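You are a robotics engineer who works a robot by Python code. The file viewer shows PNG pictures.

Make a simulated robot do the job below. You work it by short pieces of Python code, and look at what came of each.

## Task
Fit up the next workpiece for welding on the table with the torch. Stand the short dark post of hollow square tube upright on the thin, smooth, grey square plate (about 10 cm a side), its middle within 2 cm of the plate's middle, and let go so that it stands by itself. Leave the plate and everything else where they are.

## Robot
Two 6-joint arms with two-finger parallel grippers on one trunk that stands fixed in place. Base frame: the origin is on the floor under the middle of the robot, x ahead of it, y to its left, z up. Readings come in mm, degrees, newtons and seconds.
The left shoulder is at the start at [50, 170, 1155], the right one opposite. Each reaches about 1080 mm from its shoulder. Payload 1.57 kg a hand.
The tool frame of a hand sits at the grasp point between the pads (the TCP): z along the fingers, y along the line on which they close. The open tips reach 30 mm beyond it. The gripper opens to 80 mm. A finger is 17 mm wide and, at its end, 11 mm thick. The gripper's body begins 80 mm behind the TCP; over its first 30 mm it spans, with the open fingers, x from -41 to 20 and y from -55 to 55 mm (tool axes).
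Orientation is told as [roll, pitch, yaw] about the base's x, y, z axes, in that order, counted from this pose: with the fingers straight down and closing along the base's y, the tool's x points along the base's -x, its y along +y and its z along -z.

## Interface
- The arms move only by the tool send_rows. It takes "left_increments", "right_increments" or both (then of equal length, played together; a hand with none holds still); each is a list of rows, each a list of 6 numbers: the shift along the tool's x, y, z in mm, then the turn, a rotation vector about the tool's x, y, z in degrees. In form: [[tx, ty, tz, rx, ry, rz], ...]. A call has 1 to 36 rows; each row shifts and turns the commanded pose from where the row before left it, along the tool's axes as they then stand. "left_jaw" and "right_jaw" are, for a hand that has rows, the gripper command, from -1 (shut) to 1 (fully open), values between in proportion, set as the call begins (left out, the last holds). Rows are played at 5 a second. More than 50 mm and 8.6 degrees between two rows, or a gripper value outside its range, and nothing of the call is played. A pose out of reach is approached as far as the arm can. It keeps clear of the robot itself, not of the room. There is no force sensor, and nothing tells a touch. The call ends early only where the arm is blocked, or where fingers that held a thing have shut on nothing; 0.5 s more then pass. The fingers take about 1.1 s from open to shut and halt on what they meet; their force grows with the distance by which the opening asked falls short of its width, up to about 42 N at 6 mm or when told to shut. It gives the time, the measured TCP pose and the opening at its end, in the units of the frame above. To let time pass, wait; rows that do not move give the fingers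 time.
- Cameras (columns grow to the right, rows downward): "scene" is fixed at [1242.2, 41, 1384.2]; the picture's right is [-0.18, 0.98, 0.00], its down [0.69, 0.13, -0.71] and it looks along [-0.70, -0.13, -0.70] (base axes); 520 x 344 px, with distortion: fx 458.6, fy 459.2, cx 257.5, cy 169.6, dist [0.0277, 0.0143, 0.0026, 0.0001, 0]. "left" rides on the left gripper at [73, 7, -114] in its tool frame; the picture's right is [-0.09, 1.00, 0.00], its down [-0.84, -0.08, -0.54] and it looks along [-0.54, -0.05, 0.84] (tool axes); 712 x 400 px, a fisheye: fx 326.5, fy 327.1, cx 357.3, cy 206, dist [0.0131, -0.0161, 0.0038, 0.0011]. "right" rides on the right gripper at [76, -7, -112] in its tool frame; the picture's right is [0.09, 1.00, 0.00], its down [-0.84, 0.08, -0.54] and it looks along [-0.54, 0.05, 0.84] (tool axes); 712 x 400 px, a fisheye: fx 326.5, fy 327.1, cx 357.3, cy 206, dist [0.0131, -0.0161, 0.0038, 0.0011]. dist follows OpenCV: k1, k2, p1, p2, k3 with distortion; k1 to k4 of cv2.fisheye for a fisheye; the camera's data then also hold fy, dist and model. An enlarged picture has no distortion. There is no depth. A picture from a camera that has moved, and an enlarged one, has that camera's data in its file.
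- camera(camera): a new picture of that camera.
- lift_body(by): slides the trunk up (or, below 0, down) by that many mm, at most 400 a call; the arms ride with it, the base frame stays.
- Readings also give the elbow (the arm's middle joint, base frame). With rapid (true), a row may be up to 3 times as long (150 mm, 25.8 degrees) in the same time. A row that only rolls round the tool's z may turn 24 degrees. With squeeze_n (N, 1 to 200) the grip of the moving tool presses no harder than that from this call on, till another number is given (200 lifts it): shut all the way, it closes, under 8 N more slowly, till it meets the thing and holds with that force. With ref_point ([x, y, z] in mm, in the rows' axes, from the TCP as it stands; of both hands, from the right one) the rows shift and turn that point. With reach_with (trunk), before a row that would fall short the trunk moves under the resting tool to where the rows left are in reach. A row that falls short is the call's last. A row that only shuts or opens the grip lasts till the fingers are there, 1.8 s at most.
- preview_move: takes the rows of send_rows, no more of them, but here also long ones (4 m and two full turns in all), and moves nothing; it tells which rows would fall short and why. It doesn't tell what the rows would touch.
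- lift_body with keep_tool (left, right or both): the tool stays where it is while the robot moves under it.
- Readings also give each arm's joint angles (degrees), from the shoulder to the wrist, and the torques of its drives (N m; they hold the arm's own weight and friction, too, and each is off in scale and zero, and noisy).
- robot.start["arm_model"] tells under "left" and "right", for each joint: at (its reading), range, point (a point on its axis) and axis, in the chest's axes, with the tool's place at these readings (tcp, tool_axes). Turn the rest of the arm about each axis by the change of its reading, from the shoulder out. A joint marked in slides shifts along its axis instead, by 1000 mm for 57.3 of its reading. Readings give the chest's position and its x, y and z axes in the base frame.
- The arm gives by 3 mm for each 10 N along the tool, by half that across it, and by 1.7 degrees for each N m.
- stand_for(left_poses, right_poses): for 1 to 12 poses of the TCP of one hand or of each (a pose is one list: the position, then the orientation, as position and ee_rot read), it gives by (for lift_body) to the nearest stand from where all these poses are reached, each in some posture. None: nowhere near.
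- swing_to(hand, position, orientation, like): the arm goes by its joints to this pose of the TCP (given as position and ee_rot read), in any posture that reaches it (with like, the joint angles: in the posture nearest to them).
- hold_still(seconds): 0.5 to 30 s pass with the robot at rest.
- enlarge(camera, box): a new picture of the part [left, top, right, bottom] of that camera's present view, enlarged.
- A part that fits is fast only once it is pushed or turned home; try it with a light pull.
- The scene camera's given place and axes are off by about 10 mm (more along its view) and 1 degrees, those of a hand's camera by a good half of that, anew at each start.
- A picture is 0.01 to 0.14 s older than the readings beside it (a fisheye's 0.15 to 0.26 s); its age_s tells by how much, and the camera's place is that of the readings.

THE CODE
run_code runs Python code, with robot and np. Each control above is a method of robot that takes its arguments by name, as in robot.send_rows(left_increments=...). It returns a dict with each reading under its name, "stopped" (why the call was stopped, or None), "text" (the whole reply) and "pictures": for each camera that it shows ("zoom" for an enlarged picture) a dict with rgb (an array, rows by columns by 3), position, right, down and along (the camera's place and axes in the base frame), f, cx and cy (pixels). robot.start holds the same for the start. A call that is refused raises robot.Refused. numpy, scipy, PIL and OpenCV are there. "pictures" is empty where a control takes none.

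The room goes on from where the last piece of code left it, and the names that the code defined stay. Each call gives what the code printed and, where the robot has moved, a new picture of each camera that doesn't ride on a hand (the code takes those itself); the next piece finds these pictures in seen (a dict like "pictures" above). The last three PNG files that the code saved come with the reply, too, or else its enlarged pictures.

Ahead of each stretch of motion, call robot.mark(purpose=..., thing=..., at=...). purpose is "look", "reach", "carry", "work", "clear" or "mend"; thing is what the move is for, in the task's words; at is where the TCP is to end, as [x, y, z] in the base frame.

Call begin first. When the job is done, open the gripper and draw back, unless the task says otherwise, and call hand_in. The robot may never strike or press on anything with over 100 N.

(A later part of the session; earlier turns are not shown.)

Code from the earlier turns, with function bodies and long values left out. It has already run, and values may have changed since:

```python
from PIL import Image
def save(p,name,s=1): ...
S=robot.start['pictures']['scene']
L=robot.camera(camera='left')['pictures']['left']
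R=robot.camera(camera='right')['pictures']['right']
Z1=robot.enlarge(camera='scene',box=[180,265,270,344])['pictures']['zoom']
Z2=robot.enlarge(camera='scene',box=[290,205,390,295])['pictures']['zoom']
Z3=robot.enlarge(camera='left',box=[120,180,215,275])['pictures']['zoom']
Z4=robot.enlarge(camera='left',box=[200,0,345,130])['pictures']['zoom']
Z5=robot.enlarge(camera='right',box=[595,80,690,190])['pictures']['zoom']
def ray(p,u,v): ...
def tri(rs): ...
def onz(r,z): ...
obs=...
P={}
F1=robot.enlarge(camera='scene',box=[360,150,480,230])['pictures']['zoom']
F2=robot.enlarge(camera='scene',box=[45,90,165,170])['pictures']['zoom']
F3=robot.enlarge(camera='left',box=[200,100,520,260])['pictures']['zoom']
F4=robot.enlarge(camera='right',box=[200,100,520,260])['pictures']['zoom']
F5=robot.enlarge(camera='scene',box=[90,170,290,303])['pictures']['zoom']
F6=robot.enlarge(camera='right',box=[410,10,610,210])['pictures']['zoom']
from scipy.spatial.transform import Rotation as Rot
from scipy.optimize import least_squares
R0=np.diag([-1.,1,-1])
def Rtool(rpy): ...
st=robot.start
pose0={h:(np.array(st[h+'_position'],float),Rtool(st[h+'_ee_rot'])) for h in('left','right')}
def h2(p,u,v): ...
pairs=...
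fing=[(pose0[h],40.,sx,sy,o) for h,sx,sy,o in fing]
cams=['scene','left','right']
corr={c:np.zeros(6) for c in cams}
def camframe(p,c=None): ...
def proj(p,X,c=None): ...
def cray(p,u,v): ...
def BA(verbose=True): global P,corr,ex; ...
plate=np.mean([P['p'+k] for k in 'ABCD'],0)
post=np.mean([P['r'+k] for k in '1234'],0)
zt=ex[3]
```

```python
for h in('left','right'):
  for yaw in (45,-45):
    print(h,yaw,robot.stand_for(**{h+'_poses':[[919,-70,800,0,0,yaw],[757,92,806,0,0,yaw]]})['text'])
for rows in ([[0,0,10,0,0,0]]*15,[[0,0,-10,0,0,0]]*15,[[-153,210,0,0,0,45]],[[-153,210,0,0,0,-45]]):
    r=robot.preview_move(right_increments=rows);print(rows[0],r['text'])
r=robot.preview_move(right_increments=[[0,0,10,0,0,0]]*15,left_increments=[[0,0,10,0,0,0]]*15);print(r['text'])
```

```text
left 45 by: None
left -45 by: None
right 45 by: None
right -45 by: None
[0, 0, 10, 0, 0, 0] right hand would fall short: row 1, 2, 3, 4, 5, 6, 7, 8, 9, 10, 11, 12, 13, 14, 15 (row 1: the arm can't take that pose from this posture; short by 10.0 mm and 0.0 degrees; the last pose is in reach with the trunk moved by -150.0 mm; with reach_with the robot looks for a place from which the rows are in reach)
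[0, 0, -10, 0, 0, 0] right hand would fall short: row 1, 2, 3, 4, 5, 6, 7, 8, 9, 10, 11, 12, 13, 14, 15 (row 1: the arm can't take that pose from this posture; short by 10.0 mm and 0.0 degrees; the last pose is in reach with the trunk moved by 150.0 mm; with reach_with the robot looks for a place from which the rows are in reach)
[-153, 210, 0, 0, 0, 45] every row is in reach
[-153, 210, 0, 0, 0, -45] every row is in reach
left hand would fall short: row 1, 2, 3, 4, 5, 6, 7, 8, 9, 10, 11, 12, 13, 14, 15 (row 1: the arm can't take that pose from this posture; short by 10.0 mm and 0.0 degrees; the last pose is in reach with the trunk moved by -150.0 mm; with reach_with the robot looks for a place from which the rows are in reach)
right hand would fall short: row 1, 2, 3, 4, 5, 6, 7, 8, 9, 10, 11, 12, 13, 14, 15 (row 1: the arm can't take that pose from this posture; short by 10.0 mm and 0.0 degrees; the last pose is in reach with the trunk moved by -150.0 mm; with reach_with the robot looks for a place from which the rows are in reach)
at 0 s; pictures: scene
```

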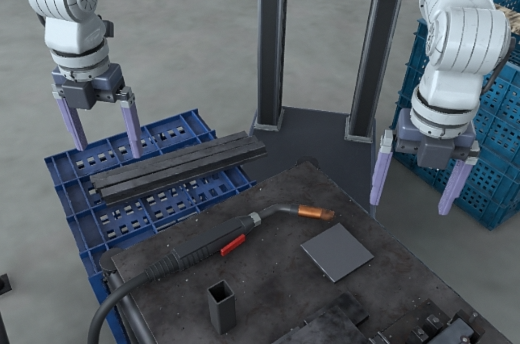

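```python
for n,a,z in [('jig corner',(962,500),735),('jig block1',(960,832),775),('jig block2',(872,912),775),('clamp',(680,1003),800),('angle',(863,527),725),('scrap1',(477,527),728),('scrap1b',(626,637),728),('scrap2',(428,700),737),('scrap2b',(232,1257),737),('edge',(892,0),719),('edge',(1424,562),719)]:
    print(n,onz(cray(*h2(F3,*a)),z))
def rows_to(p0,Rm0,p1,Rm1,n):
    t=np.linspace(0,1,n+1);s=0.5*t+0.5*(3*t**2-2*t**3) if n>2 else t
    rv=Rot.from_matrix(Rm0.T@Rm1).as_rotvec();out=[]
    for i in range(n):
        Ri=Rm0@Rot.from_rotvec(rv*s[i]).as_matrix();ds=s[i+1]-s[i]
        out.append([float(v) for v in np.r_[Ri.T@((np.array(p1)-p0)*ds),np.degrees(rv*ds)]])
    return out
rr=rows_to(pose0['right'][0],R0,[919.3,-70.1,pose0['right'][0][2]],Rtool([0,0,45]),10)
lr=rows_to(pose0['left'][0],R0,[745,300,pose0['left'][0][2]],R0,10)
print(np.array(rr))
print(robot.preview_move(right_increments=rr,left_increments=lr)['text'])
r2=rows_to(np.array([919.3,-70.1,0]),Rtool([0,0,45]),[757,92.2,0],Rtool([0,0,45]),9)
print(robot.preview_move(right_increments=rr+r2,left_increments=lr+[[0]*6]*9)['text'])
```

```text
jig corner [839.4 235.7 735. ]
jig block1 [911.3 229.7 775. ]
jig block2 [934.5 207.1 775. ]
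clamp [939.4 156.1 800. ]
angle [847.8 212.1 725. ]
scrap1 [837.4 113.4 728. ]
scrap1b [871.5 147.6 728. ]
scrap2 [880.7  93.1 737. ]
scrap2b [1100.5  -26.6  737. ]
edge [733.8 221.5 719. ]
edge [873.9 362.1 719. ]
[[ -9.8  13.4   0.    0.    0.   -2.9]
 [-14.4  17.8   0.    0.    0.   -4. ]
 [-18.8  20.1   0.    0.    0.   -4.8]
 [-22.7  20.6   0.    0.    0.   -5.3]
 [-25.7  19.4   0.    0.    0.   -5.6]
 [-27.5  16.8   0.    0.    0.   -5.6]
 [-27.6  13.3   0.    0.    0.   -5.3]
 [-25.8   9.6   0.    0.    0.   -4.8]
 [-22.    6.2   0.    0.    0.   -4. ]
 [-16.3   3.4   0.    0.    0.   -2.9]]
every row is in reach
every row is in reach
at 0 s; pictures: scene
```

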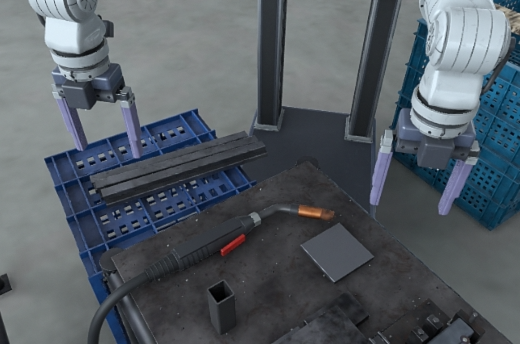

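```python
lr=rows_to(pose0['left'][0],R0,[775,305,pose0['left'][0][2]],R0,10)
robot.mark(purpose='reach',thing='short dark post of hollow square tube',at=[919.3,-70.1,790])
r=robot.send_rows(right_increments=rr,left_increments=lr)
print(r['text'])
r1=r
c=robot.camera(camera='right');R1=c['pictures']['right'];save(R1,'r.png',2)
```

```text
time: 2.5
left_position: [775.9, 305.0, 933.6]
left_ee_rot: [-0.2, 0.1, -0.1]
left_opening: 79.8
left_joint angles: [10.6, 0.0, 8.8, 10.6, 0.0, -90.1, -10.5]
left_joint torques: [-0.15, -0.13, -0.38, -0.39, -0.1, -0.02, 0.01]
left_elbow: [677.1, 289.9, 1149.5]
right_position: [919.2, -69.9, 933.9]
right_ee_rot: [-0.2, 0.1, 45.4]
right_opening: 80.2
right_joint angles: [-6.6, 0.0, 13.4, 13.6, -0.1, -89.8, -38.7]
right_joint torques: [-0.29, 0.08, -0.25, -0.3, 0.01, 0.0, 0.06]
right_elbow: [817.7, -78.6, 1154.2]
left joints allow a turn about the tool's z of: [160.0, -180.0]
right joints allow a turn about the tool's z of: [0.0, 0.0]
trunk travel left (down, up): [-660.0, 310.0]
chest position: [1.6, 2.1, 1154.0]
chest axes: [[1.0, -0.0001, -0.0011], [0.0001, 1.0, -0.0004], [0.0011, 0.0004, 1.0]]
at 3 s; pictures: scene, r.png
```

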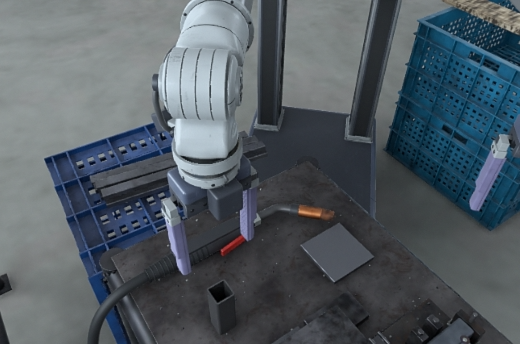

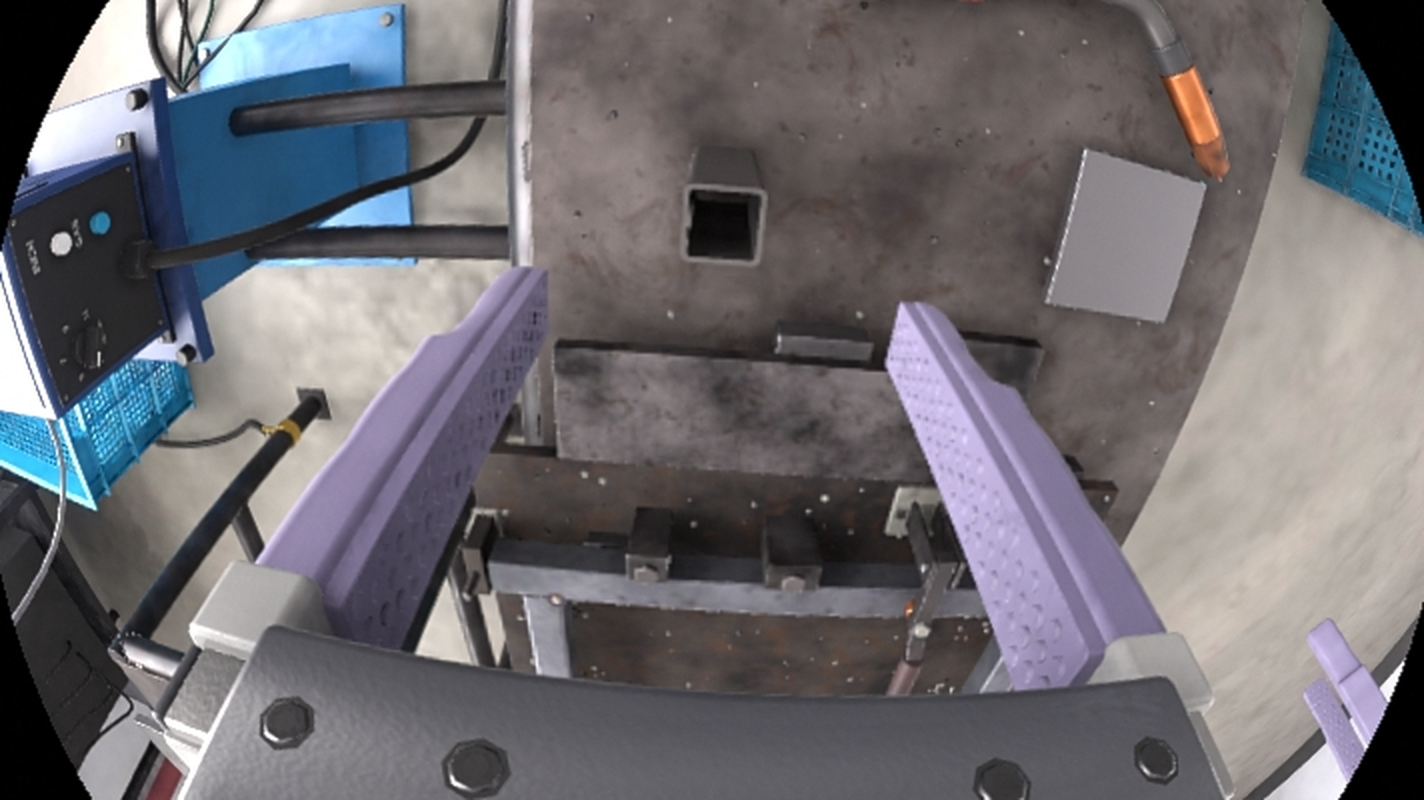

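```python
from PIL import ImageDraw
def zoom(cam,box):
    z=robot.enlarge(camera=cam,box=box)['pictures']['zoom'];z['cam']=cam;return z
def overlay(z,pts,name,s=1):
    im=Image.fromarray(z['rgb']);im=im.resize((im.width*s,im.height*s),Image.LANCZOS);d=ImageDraw.Draw(im)
    for k,X in pts.items():
        u,v=(proj(z,np.array(X,float))+.5)*s-.5
        if 0<u<im.width and 0<v<im.height:
            d.ellipse([u-5,v-5,u+5,v+5],outline=(255,0,0));d.text((u+7,v),k,fill=(255,255,0));print(name,k,round(u,1),round(v,1))
    im.save(name)
G1=zoom('right',[315,55,410,150]);G2=zoom('right',[505,60,620,175]);G3=zoom('scene',[150,200,280,344])
overlay(G1,P,'z0.png');overlay(G2,P,'z1.png')
t,Rm=np.array(r1['right_position']),Rtool(r1['right_ee_rot'])
overlay(G3,{f'{sx}{sy}':t+Rm@[sx*7.9,sy*40.7,30] for sx in(-1,1) for sy in(-1,1)},'z2.png',2)
```

```text
z0.png r1 497.1 283.4
z0.png r2 461.2 559.4
z0.png r3 200.7 536.4
z0.png r4 219.2 251.3
z1.png pA 537.1 272.2
z1.png pB 357.3 582.0
z1.png pC 75.8 552.2
z1.png pD 209.8 232.9
z1.png s1 85.1 475.2
z1.png s2 289.1 585.2
z1.png s3 456.0 450.1
z1.png wire 588.6 252.7
z1.png st7 199.1 14.9
z2.png -1-1 405.3 348.2
z2.png -11 675.9 199.7
z2.png 1-1 375.3 304.1
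z2.png 11 643.4 160.3
at 3 s; pictures: z0.png, z1.png, z2.png
```

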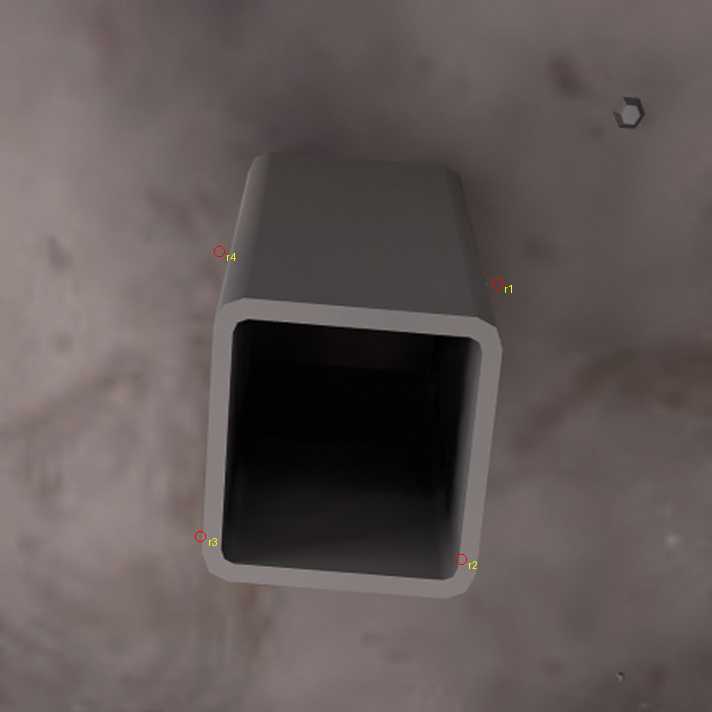

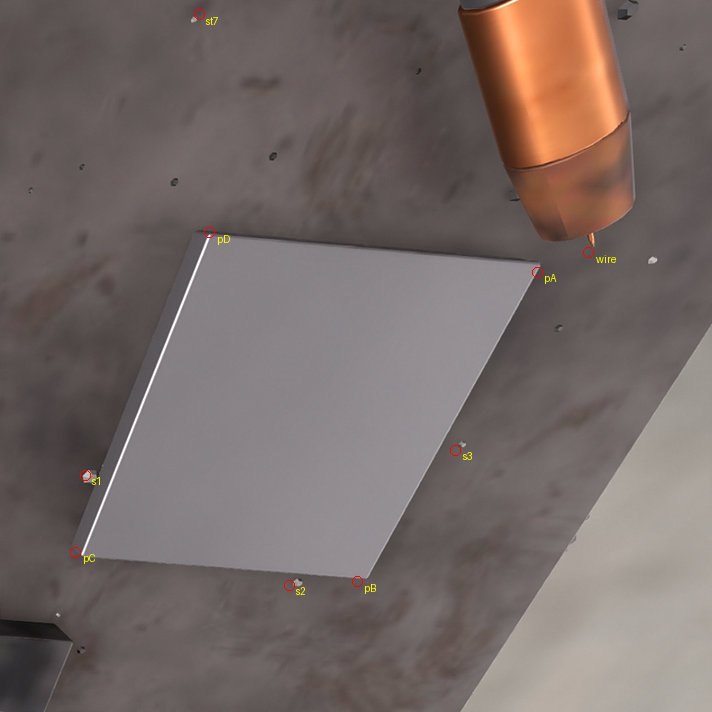

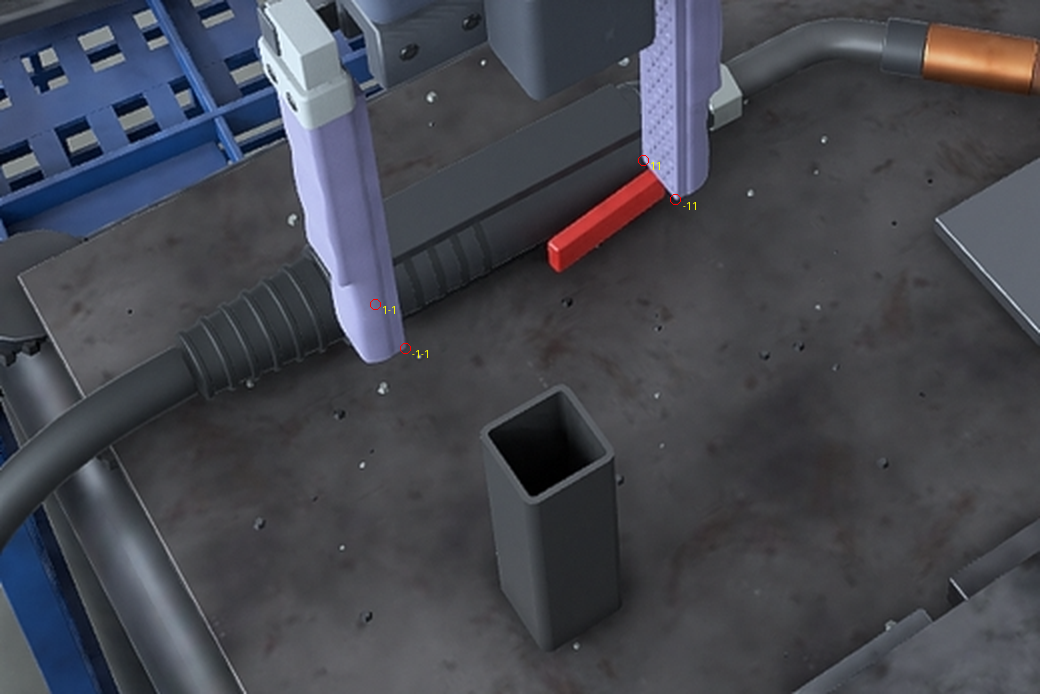

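```python
obs['r1'].append((G1,500,321));obs['r2'].append((G1,468,596));obs['r3'].append((G1,205,577));obs['r4'].append((G1,220,299))
obs['pA'].append((G2,541,265));obs['pB'].append((G2,367,578));obs['pC'].append((G2,82,557));obs['pD'].append((G2,210,235))
obs['s1'].append((G2,89,476));obs['s2'].append((G2,298,582));obs['s3'].append((G2,462,445));obs['wire'].append((G2,593,247));obs['st7'].append((G2,194,19))
fing+=[((t,Rm),40.,-1,-1,h2(G3,405,349)),((t,Rm),40.,-1,1,h2(G3,676,200)),((t,Rm),40.,1,1,h2(G3,643,163))]
BA(False)
def rep():
    global plate,post
    plate=np.mean([P['p'+k] for k in 'ABCD'],0);post=np.mean([P['r'+k] for k in '1234'],0)
    print(plate,post,[P['p'+k] for k in 'ABCD'],[P['r'+k] for k in '1234'])
    for a,b in ['12','23','34','41']:
        d=P['r'+a]-P['r'+b];print(np.linalg.norm(d),np.degrees(np.arctan2(d[1],d[0])))
rep()
print(Rm.T@(post-t))
print(Rm.T@(G1['position']-t), pose0['right'][1].T@(R['position']-pose0['right'][0]))
```

```text
{'scene': array([ 5.1, 10.4, -1.4,  1. , -0.6, -0.8]), 'left': array([ 4.1,  7.1,  2.4, -0. ,  0.3, -0.5]), 'right': array([-0.8,  9.8, 11.3,  0.6, -0.5, -0.4])} [  8.1  30.1   1.2 721.3]
[('pleft', array([ 1. ,  1.8,  0.3, -0.1,  0.5, -1. ])), ('pright', array([-0.2,  2.4,  1.6,  1.2, -0.9, -0.7])), ('f', array([0.4, 0.1, 1.7])), ('pAscene', array([-2. , -0.3])), ('pBright', array([ 0.5, -4.8])), ('pBright', array([-4. ,  0.6])), ('pCright', array([ 1.9, -0.9])), ('pCright', array([-2.1, -3.2])), ('s2right', array([-2. ,  0.6])), ('s3right', array([-0. , -5.4])), ('r3left', array([0.3, 1.7])), ('r4left', array([0.4, 1.9])), ('st7right', array([-1.6,  1.6])), ('st7right', array([ 3., -0.])), ('fingleft', array([ 0.5, -2.5])), ('fingright', array([0., 2.]))]
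[755.4  91.5 728.3] [920.4 -67.8 811.6] [array([692.6,  90.7, 728.8]), array([754.6, 154.3, 728.2]), array([818.2,  92.2, 728. ]), array([756.2,  28.8, 728.3])] [array([899.9, -68.4, 811.4]), array([920.1, -47.2, 811.3]), array([940.9, -67.2, 811.9]), array([920.6, -88.3, 811.8])]
29.266205140637087 -133.76548846950197
28.860368978566143 136.16928738299092
29.29199934718269 45.95569231605691
28.71424813387447 -43.88244509245733
[ -2.6   1.1 122.3]
[  77.7   -6.2 -112.3] [  75.6   -7.2 -113.2]
at 3 s; pictures: none, as the robot has not moved
```

```python
for z in (S,Z1,Z2,F1,F2,F5,G3): z['view']=None
for z in (L,Z3,Z4,F3): z['view']='L0'
for z in (R,Z5,F4,F6): z['view']='R0'
for z in (G1,G2): z['view']='R1'
for z,(tt,RR) in ((R,pose0['right']),(G1,(t,Rm))):
    M=np.array([z['right'],z['down'],z['along']]).T
    with np.printoptions(precision=4): print((RR.T@M).T)
views=['L0','R0','R1'];vc={v:np.zeros(6) for v in views}
def camframe(p,c=None):
    if c is None: c=corr[p['cam']]+vc.get(p.get('view'),0)
    M=np.array([p['right'],p['down'],p['along']]).T
    return np.array(p['position'])+M@c[:3], M@Rot.from_rotvec(np.radians(c[3:])).as_matrix()
def BA():
    global corr,P,ex,vc
    keys=list(obs);nv=len(views)
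    X0=np.array([tri([cray(*a) for a in obs[k]])[0] for k in keys])
    x0=np.r_[np.concatenate([corr[c] for c in cams]),7.9,30,0,720,np.zeros(6*nv),X0.ravel()]
    def un(x): return {c:x[6*i:6*i+6] for i,c in enumerate(cams)},x[18:22],{v:x[22+6*i:28+6*i] for i,v in enumerate(views)},dict(zip(keys,x[22+6*nv:].reshape(-1,3)))
    def res(x,lab=None):
        cc,(w,tl,dy,zt),vv,X=un(x);r=[]
        def add(n,e):
            r.extend(np.atleast_1d(e))
            if lab is not None: lab.append((n,np.atleast_1d(e)))
        add('ps',cc['scene']/[8,8,14,.8,.8,.8])
        for c in cams[1:]: add('p'+c,cc[c]/[5,5,8,.5,.5,.5])
        for v in views: add(v,vv[v]/[1,1,1,.2,.2,.2])
        add('f',[(w-8)/1.5,(tl-30)/1,dy/0.7])
        for k in keys:
            for p,u,v in obs[k]: add(k+p['cam'],(proj(p,X[k],cc[p['cam']]+vv.get(p['view'],0))-[u,v])/(3 if k[0]=='r' else 1.0))
            if k[0]=='s': add(k+'z',(X[k][2]-zt)/0.5)
        for (t,Rm),hw,sx,sy,(p,u,v) in fing:
            add('fing'+p['cam'],(proj(p,t+Rm@[sx*w,sy*(hw+dy),tl],cc[p['cam']])-[u,v])/(3 if p['cam']=='scene' else 3))
        return np.array(r)
    sol=least_squares(res,x0,loss='soft_l1',f_scale=2,x_scale='jac')
    corr,ex,vc,P=un(sol.x);lab=[];res(sol.x,lab)
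    with np.printoptions(precision=2): print(corr,vc,ex)
    print([(n,e) for n,e in lab if np.abs(e).max()>1.5])
BA();rep();print(Rm.T@(post-t))
```

```text
[[ 0.0932  0.9957 -0.0023]
 [-0.8366  0.0771 -0.5424]
 [-0.5399  0.0526  0.8401]]
[[ 0.0887  0.996  -0.0003]
 [-0.8358  0.0743 -0.5439]
 [-0.5417  0.0485  0.8392]]
{'scene': array([ 1.6 ,  3.22, -1.76,  0.42, -0.28, -0.62]), 'left': array([ 4.71,  5.58,  4.56, -0.43, -0.04,  0.  ]), 'right': array([-0.44,  9.09, 12.68,  0.38, -0.63, -0.13])} {'L0': array([ 0.27,  0.4 ,  0.06, -0.09,  0.01, -0.03]), 'R0': array([ 0.24,  0.3 , -0.01, -0.06,  0.14, -0.34]), 'R1': array([-0.22, -1.38, -0.34,  0.3 , -0.28,  0.57])} [  7.98  30.04   0.72 720.23]
[('pright', array([-0.1,  1.8,  1.6,  0.8, -1.3, -0.3])), ('R0', array([ 0.2,  0.3, -0. , -0.3,  0.7, -1.7])), ('R1', array([-0.2, -1.4, -0.3,  1.5, -1.4,  2.9])), ('pCright', array([-0.1, -1.8]))]
[757.4  92.2 727.3] [919.9 -69.4 810.1] [array([694.9,  92.2, 727.7]), array([757.2, 154.9, 727.5]), array([820. ,  92.3, 727.1]), array([757.5,  29.5, 726.9])] [array([899.4, -69.7, 810. ]), array([920. , -48.9, 809.8]), array([940.4, -69.1, 810.3]), array([919.8, -89.9, 810.1])]
29.227280965712687 -134.60568699372018
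28.80243403751314 135.3102089732801
29.275118960705118 45.09576767620344
28.6461153798885 -44.786369030692995
[ -1.1   0.3 123.8]
at 3 s; pictures: none, as the robot has not moved
```

```python
r=robot.lift_body(by=-143);print(r['text']);r2=r
c=robot.camera(camera='right');save(c['pictures']['right'],'r.png',2)
H1=zoom('scene',[150,230,300,344]);H2=zoom('right',[260,110,460,310])
t2,Rm2=np.array(r2['right_position']),Rtool(r2['right_ee_rot'])
overlay(H1,{f'{sx}{sy}':t2+Rm2@[sx*7.9,sy*40.7,30] for sx in(-1,1) for sy in(-1,1)},'z0.png',2)
overlay(H2,P,'z1.png')
```

```text
time: 4.8
left_position: [776.2, 303.8, 790.9]
left_ee_rot: [-0.1, 0.1, -0.1]
left_opening: 79.8
left_joint angles: [10.5, 0.0, 8.8, 10.5, 0.0, -90.1, -10.5]
left_joint torques: [-0.3, -0.09, 0.23, -0.34, -0.04, 0.02, 0.04]
left_elbow: [677.3, 287.7, 1011.8]
right_position: [917.4, -69.6, 791.0]
right_ee_rot: [-0.2, 0.0, 45.3]
right_opening: 80.2
right_joint angles: [-6.6, 0.0, 13.4, 13.6, -0.1, -89.8, -38.6]
right_joint torques: [-0.12, 0.07, -0.12, -0.11, -0.02, 0.01, 0.0]
right_elbow: [813.8, -81.2, 1011.3]
trunk travel left (down, up): [-517.0, 453.0]
chest position: [0.5, 0.7, 1011.5]
chest axes: [[1.0, 0.0, -0.001], [0.0, 1.0, -0.0003], [0.001, 0.0003, 1.0]]
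z0.png -1-1 374.3 591.1
z0.png -11 664.1 415.6
z0.png 1-1 341.5 539.3
z0.png 11 629.0 368.5
z1.png r1 502.1 285.2
z1.png r2 458.6 518.9
z1.png r3 190.8 502.2
z1.png r4 194.8 260.4
at 5 s; pictures: scene, r.png, z0.png, z1.png
```

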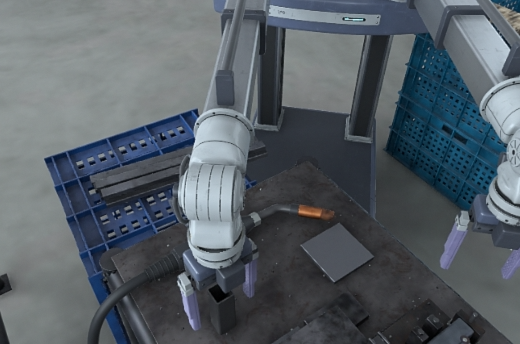

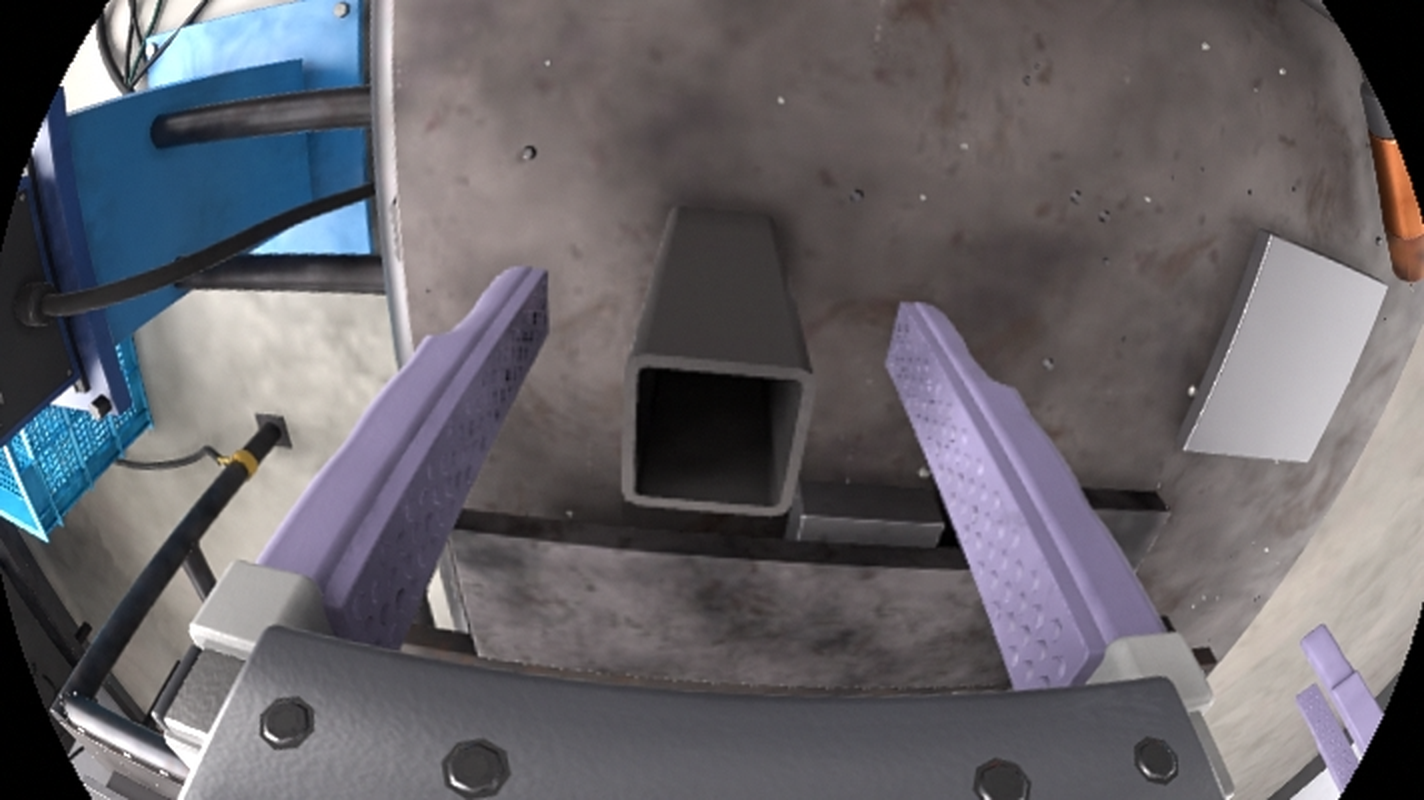

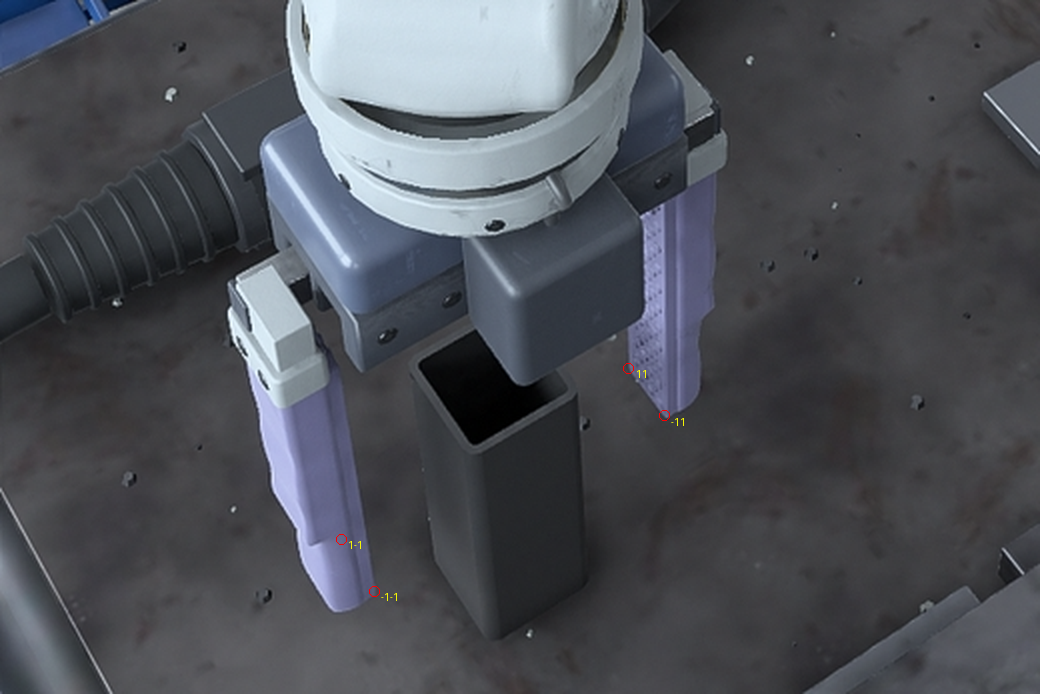

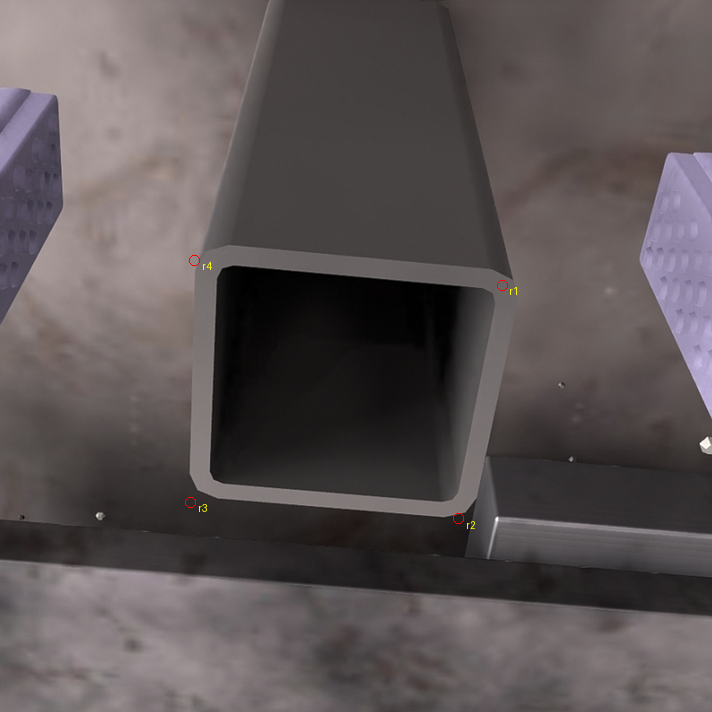

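```python
r=robot.send_rows(right_increments=[[0]*6],right_jaw=-1,squeeze_n=30);print(r['text']);r3=r
H3=zoom('right',[260,80,460,280]);save(H3,'z0.png')
if 25<r['right_opening']<33:
    robot.mark(purpose='carry',thing='short dark post of hollow square tube',at=[757,92,797])
    r=robot.lift_body(by=35);print(r['text']);r4=r
    H4=zoom('right',[260,80,460,280]);save(H4,'z1.png')
    H5=zoom('scene',[170,200,390,344]);save(H5,'z2.png',2)
```

```text
time: 7.5
left_position: [775.1, 305.4, 790.7]
left_ee_rot: [-0.1, 0.1, -0.1]
left_opening: 79.8
left_joint angles: [10.5, 0.0, 8.8, 10.5, 0.0, -90.1, -10.5]
left_joint torques: [0.04, -0.09, -0.14, -0.38, -0.01, -0.01, 0.02]
left_elbow: [677.0, 283.7, 1013.3]
right_position: [917.4, -69.3, 790.1]
right_ee_rot: [-0.2, 0.0, 45.1]
right_opening: 29.5
right_joint angles: [-6.6, 0.0, 13.4, 13.6, -0.1, -89.8, -38.5]
right_joint torques: [-0.13, 0.07, -0.69, -0.44, 0.02, -0.11, -0.01]
right_elbow: [817.1, -81.4, 1010.7]
right joints allow a turn about the tool's z of: [210.0, -130.0]
trunk travel left (down, up): [-517.0, 453.0]
chest position: [0.6, 0.7, 1011.0]
chest axes: [[1.0, 0.0, -0.0011], [0.0, 1.0, -0.0003], [0.0011, 0.0003, 1.0]]
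time: 8.4
left_position: [775.8, 304.3, 826.5]
left_ee_rot: [-0.1, 0.1, -0.1]
left_opening: 79.8
left_joint angles: [10.5, 0.0, 8.8, 10.5, 0.0, -90.1, -10.5]
left_joint torques: [0.15, -0.15, -0.28, -0.28, -0.02, -0.01, 0.01]
left_elbow: [677.2, 286.7, 1047.9]
right_position: [917.7, -70.9, 826.0]
right_ee_rot: [0.0, -0.1, 45.2]
right_opening: 29.5
right_joint angles: [-6.6, 0.0, 13.4, 13.6, -0.1, -89.9, -38.6]
right_joint torques: [-0.4, 0.08, -0.26, -0.22, -0.08, 0.04, 0.05]
right_elbow: [815.6, -79.8, 1048.3]
trunk travel left (down, up): [-552.0, 418.0]
chest position: [0.1, -0.3, 1048.3]
chest axes: [[1.0, 0.0, -0.0011], [0.0, 1.0, -0.0003], [0.0011, 0.0003, 1.0]]
at 8 s; pictures: scene, z0.png, z1.png, z2.png
```

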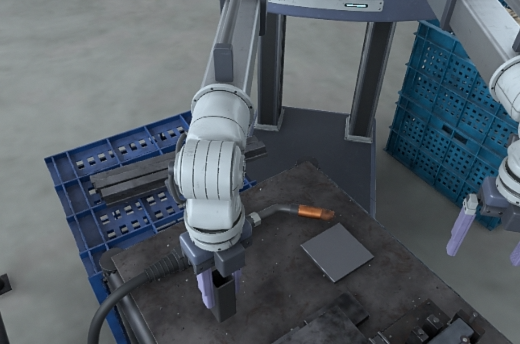

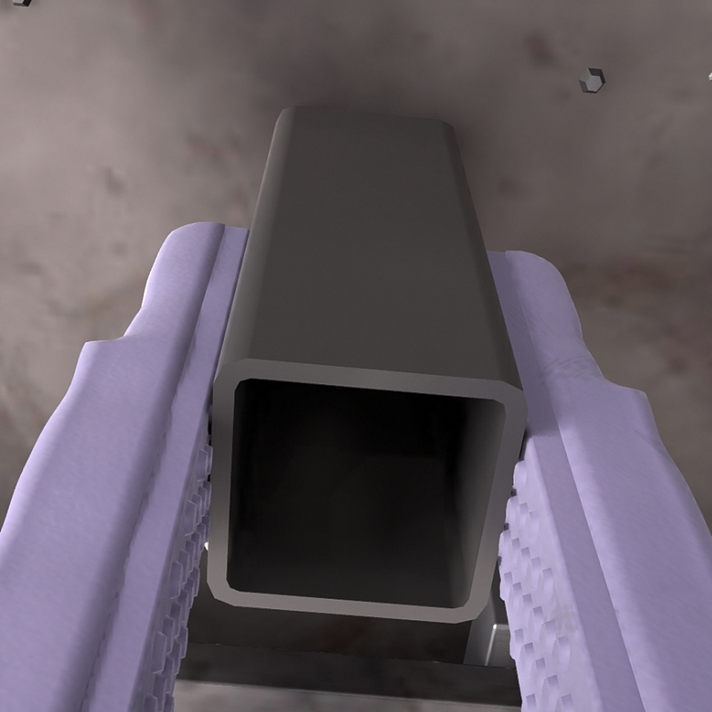

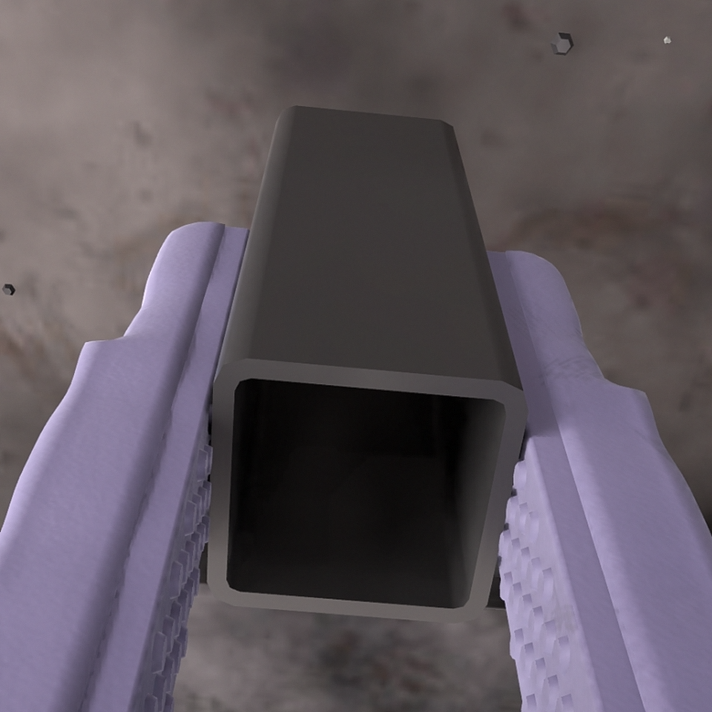

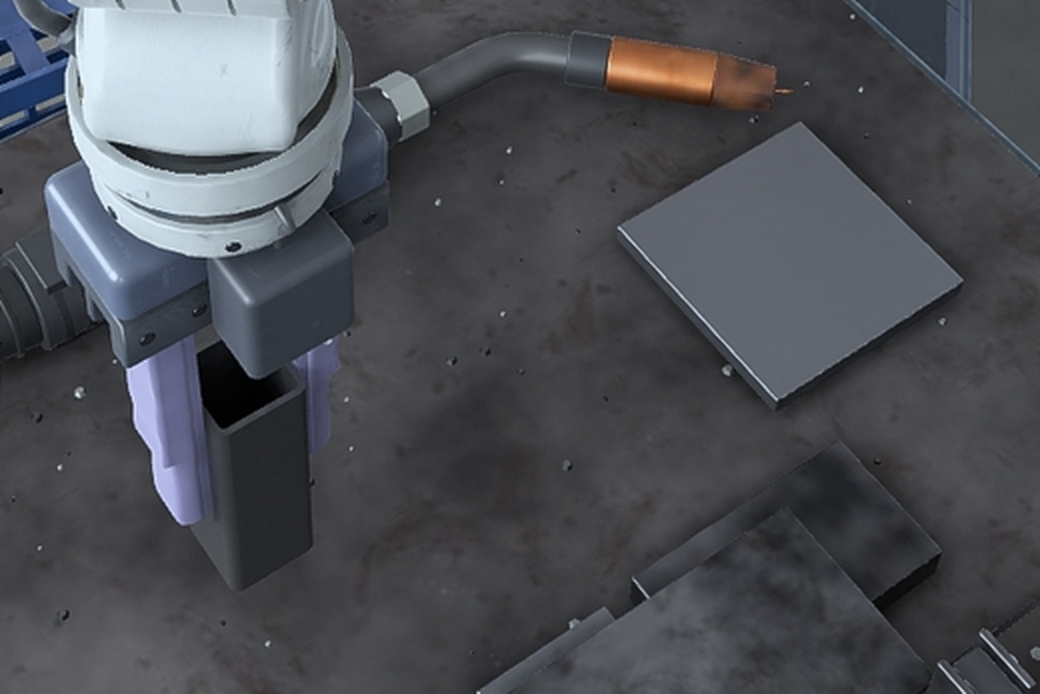

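```python
R45=Rtool([0,0,45])
d=np.r_[(plate-post)[:2],0]
rows=rows_to(np.zeros(3),R45,d,R45,9)
r=robot.send_rows(right_increments=rows);print(r['text']);r5=r
J1=zoom('right',[260,40,460,280]);J2=zoom('scene',[270,170,420,300])
pp={k:P[k] for k in('pA','pB','pC','pD')};pp['mid']=plate
overlay(J1,pp,'z0.png')
for k in '1234': pp['b'+k]=P['r'+k]+d+[0,0,35-90]
overlay(J2,pp,'z1.png',2)
```

```text
time: 10.7
left_position: [774.6, 304.7, 825.2]
left_ee_rot: [-0.1, 0.1, -0.1]
left_opening: 79.8
left_joint angles: [10.5, 0.0, 8.8, 10.5, 0.0, -90.1, -10.5]
left_joint torques: [0.1, -0.1, 0.14, 0.31, -0.01, -0.02, 0.01]
left_elbow: [676.8, 286.8, 1045.5]
right_position: [755.2, 92.7, 826.4]
right_ee_rot: [-0.1, -0.1, 45.2]
right_opening: 29.5
right_joint angles: [-20.5, 0.0, 10.0, 10.1, -0.2, -89.9, -24.7]
right_joint torques: [-0.38, 0.08, 0.01, 0.01, 0.05, -0.08, 0.04]
right_elbow: [657.9, 59.8, 1047.3]
right joints allow a turn about the tool's z of: [190.0, -140.0]
trunk travel left (down, up): [-552.0, 418.0]
chest position: [0.8, 0.3, 1047.6]
chest axes: [[1.0, 0.0, -0.001], [0.0, 1.0, -0.0005], [0.001, 0.0005, 1.0]]
z0.png pA 579.4 70.4
z0.png pB 503.0 436.2
z0.png pC 170.0 406.9
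z0.png pD 162.1 26.3
z0.png mid 352.9 256.3
z1.png pA 490.4 282.6
z1.png pB 674.8 461.8
z1.png pC 464.6 598.3
z1.png pD 285.2 402.5
z1.png mid 478.1 431.8
z1.png b1 492.2 329.1
z1.png b2 554.5 390.6
z1.png b3 485.8 432.2
z1.png b4 424.2 369.2
at 11 s; pictures: scene, z0.png, z1.png
```

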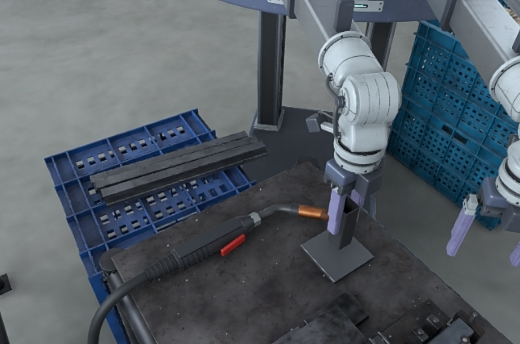

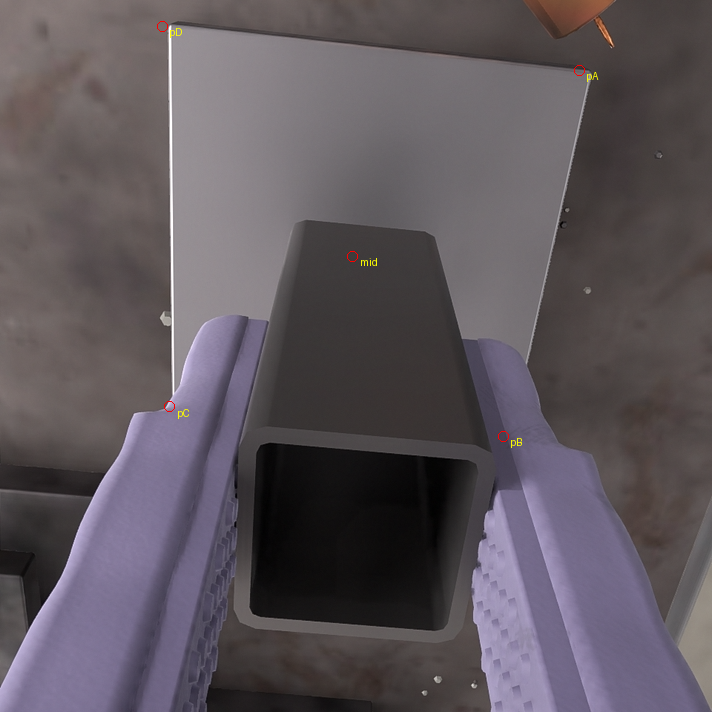

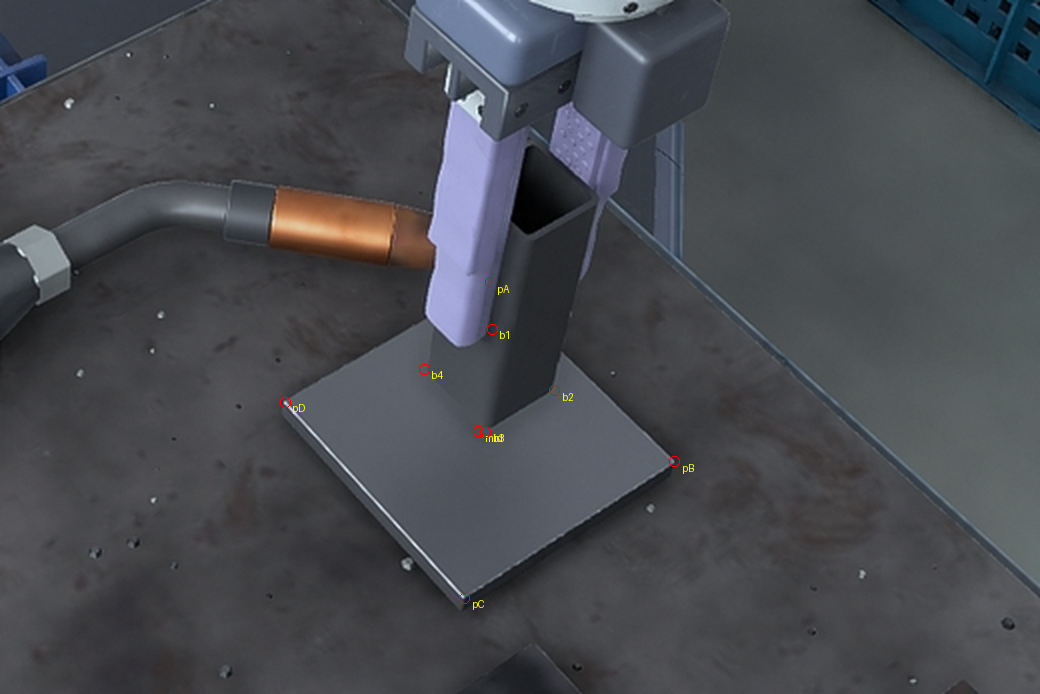

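```python
r=robot.lift_body(by=-29.7);print(r['text']);r6=r
K1=zoom('right',[260,40,460,280]);K2=zoom('scene',[290,205,390,295])
pp={k:P[k] for k in('pA','pB','pC','pD')}
overlay(K1,pp,'z0.png')
for k in '234': pp['b'+k]=np.r_[(P['r'+k]+d)[:2],plate[2]]
overlay(K2,pp,'z1.png',2)
```

```text
time: 11.9
left_position: [775.2, 305.9, 797.1]
left_ee_rot: [-0.1, 0.1, -0.1]
left_opening: 79.8
left_joint angles: [10.6, 0.0, 8.8, 10.6, 0.0, -90.1, -10.6]
left_joint torques: [0.15, -0.12, -0.42, 0.16, -0.02, 0.0, 0.02]
left_elbow: [677.1, 286.5, 1017.8]
right_position: [755.8, 93.9, 797.5]
right_ee_rot: [-0.1, -0.1, 45.2]
right_opening: 29.5
right_joint angles: [-20.5, 0.0, 10.0, 10.1, -0.2, -89.9, -24.7]
right_joint torques: [-0.07, 0.09, -0.14, -0.1, -0.01, -0.01, -0.01]
right_elbow: [660.6, 56.9, 1022.8]
trunk travel left (down, up): [-524.0, 446.0]
chest position: [1.2, 0.8, 1019.3]
chest axes: [[1.0, 0.0, -0.0009], [0.0, 1.0, -0.0006], [0.0009, 0.0006, 1.0]]
stopped: the arm was blocked; the commanded pose is now the measured one
z0.png pA 609.5 100.8
z0.png pB 517.7 501.6
z0.png pC 146.3 470.0
z0.png pD 129.9 50.8
z1.png pA 515.1 138.0
z1.png pB 781.6 397.0
z1.png pC 477.7 594.3
z1.png pD 218.4 311.3
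z1.png b2 589.6 368.4
z1.png b3 492.1 429.5
z1.png b4 405.7 338.8
at 12 s; pictures: scene, z0.png, z1.png
```

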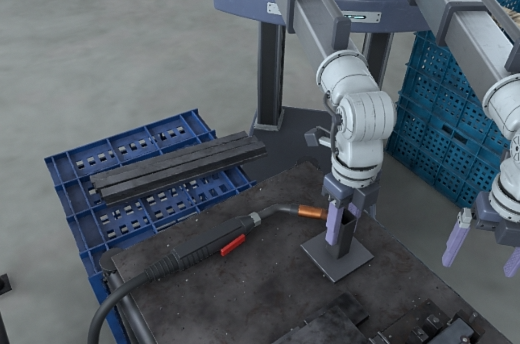

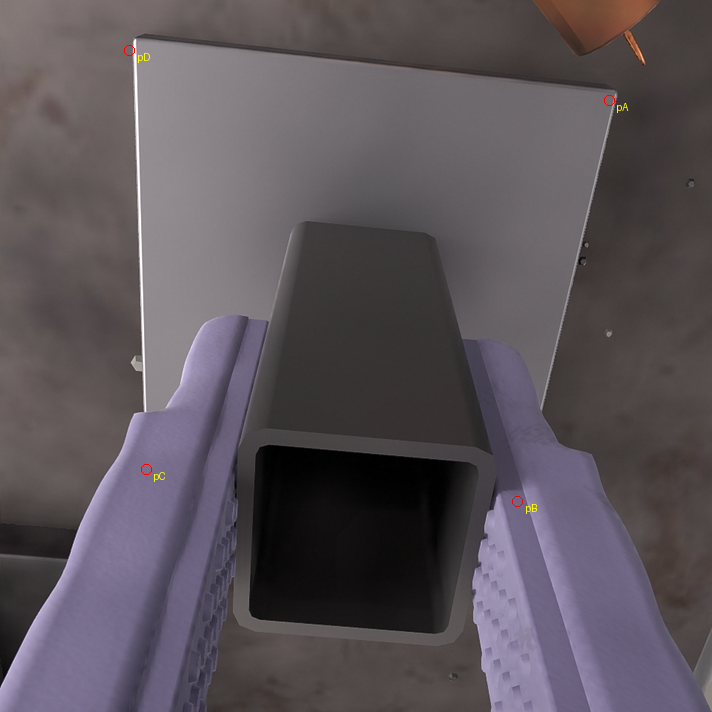

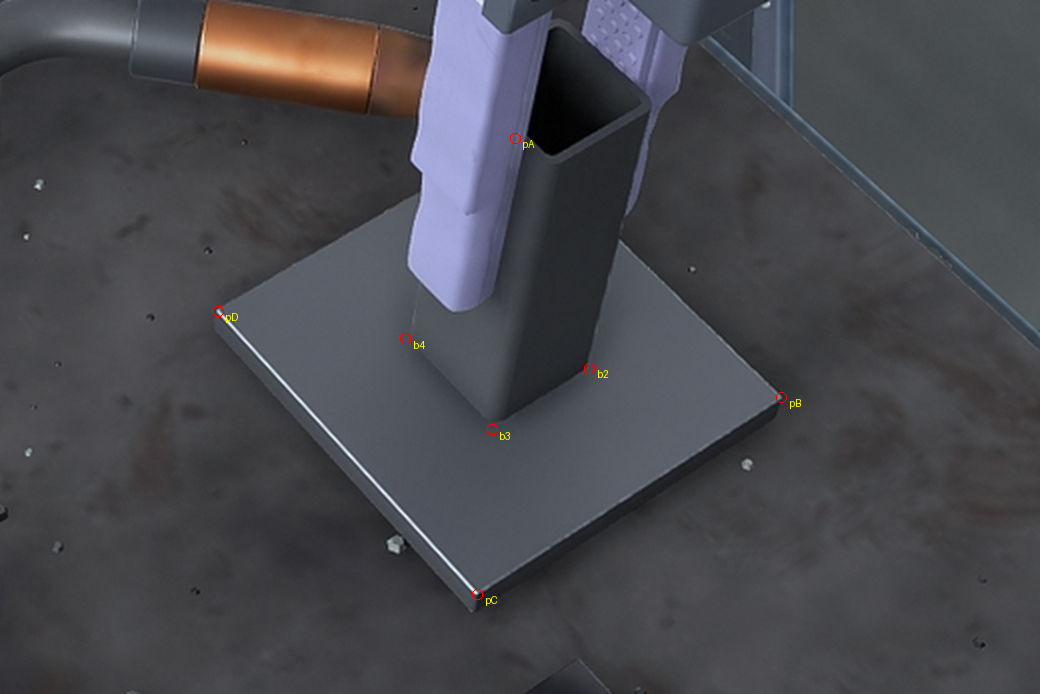

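```python
robot.mark(purpose='clear',thing='short dark post of hollow square tube',at=[756,93,932])
r=robot.send_rows(right_increments=[[0]*6],right_jaw=1);print(r['text'])
if r['right_opening']>70:
    r=robot.lift_body(by=135);print(r['text'])
M1=zoom('right',[290,20,440,170]);M2=zoom('scene',[285,195,395,295])
save(M1,'z0.png')
pp={k:P[k] for k in('pA','pB','pC','pD')}
for k in '234': pp['b'+k]=np.r_[(P['r'+k]+d)[:2],plate[2]]
for k in '1234': pp['t'+k]=np.r_[(P['r'+k]+d)[:2],plate[2]+90]
overlay(M2,pp,'z1.png',2)
```

```text
time: 13.1
left_position: [775.1, 305.8, 797.2]
left_ee_rot: [-0.1, 0.1, -0.1]
left_opening: 79.8
left_joint angles: [10.6, 0.0, 8.8, 10.6, 0.0, -90.1, -10.6]
left_joint torques: [0.09, -0.11, -0.2, -0.25, -0.01, -0.02, 0.01]
left_elbow: [677.1, 286.5, 1017.8]
right_position: [754.3, 92.2, 798.3]
right_ee_rot: [-0.1, 0.2, 45.2]
right_opening: 80.1
right_joint angles: [-20.4, 0.0, 10.0, 10.1, -0.2, -90.1, -24.7]
right_joint torques: [0.11, 0.08, 0.18, -0.12, -0.01, 0.0, 0.01]
right_elbow: [660.3, 56.9, 1018.5]
right joints allow a turn about the tool's z of: [190.0, -140.0]
trunk travel left (down, up): [-524.0, 446.0]
chest position: [1.2, 0.8, 1019.3]
chest axes: [[1.0, 0.0, -0.0009], [0.0, 1.0, -0.0006], [0.0009, 0.0006, 1.0]]
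time: 15.3
left_position: [775.6, 306.0, 932.6]
left_ee_rot: [-0.1, 0.1, -0.1]
left_opening: 79.8
left_joint angles: [10.5, 0.0, 8.8, 10.6, 0.0, -90.1, -10.5]
left_joint torques: [0.42, -0.11, -0.09, 0.04, -0.09, -0.06, -0.02]
left_elbow: [677.2, 285.6, 1152.1]
right_position: [755.6, 92.1, 932.5]
right_ee_rot: [-0.1, 0.2, 45.2]
right_opening: 80.1
right_joint angles: [-20.4, 0.0, 10.0, 10.2, -0.2, -90.1, -24.7]
right_joint torques: [-0.13, 0.08, -0.32, -0.09, -0.01, -0.02, 0.0]
right_elbow: [660.3, 56.4, 1152.8]
trunk travel left (down, up): [-659.0, 311.0]
chest position: [1.0, 0.8, 1153.6]
chest axes: [[1.0, 0.0, -0.0009], [0.0, 1.0, -0.0006], [0.0009, 0.0006, 1.0]]
z1.png pA 515.6 193.8
z1.png pB 755.4 426.8
z1.png pC 481.9 604.3
z1.png pD 248.7 349.7
z1.png b2 582.6 401.1
z1.png b3 494.9 456.1
z1.png b4 417.2 374.4
z1.png t1 552.3 88.9
z1.png t2 639.1 169.1
z1.png t3 544.7 225.2
z1.png t4 459.0 141.9
at 15 s; pictures: scene, z0.png, z1.png
```

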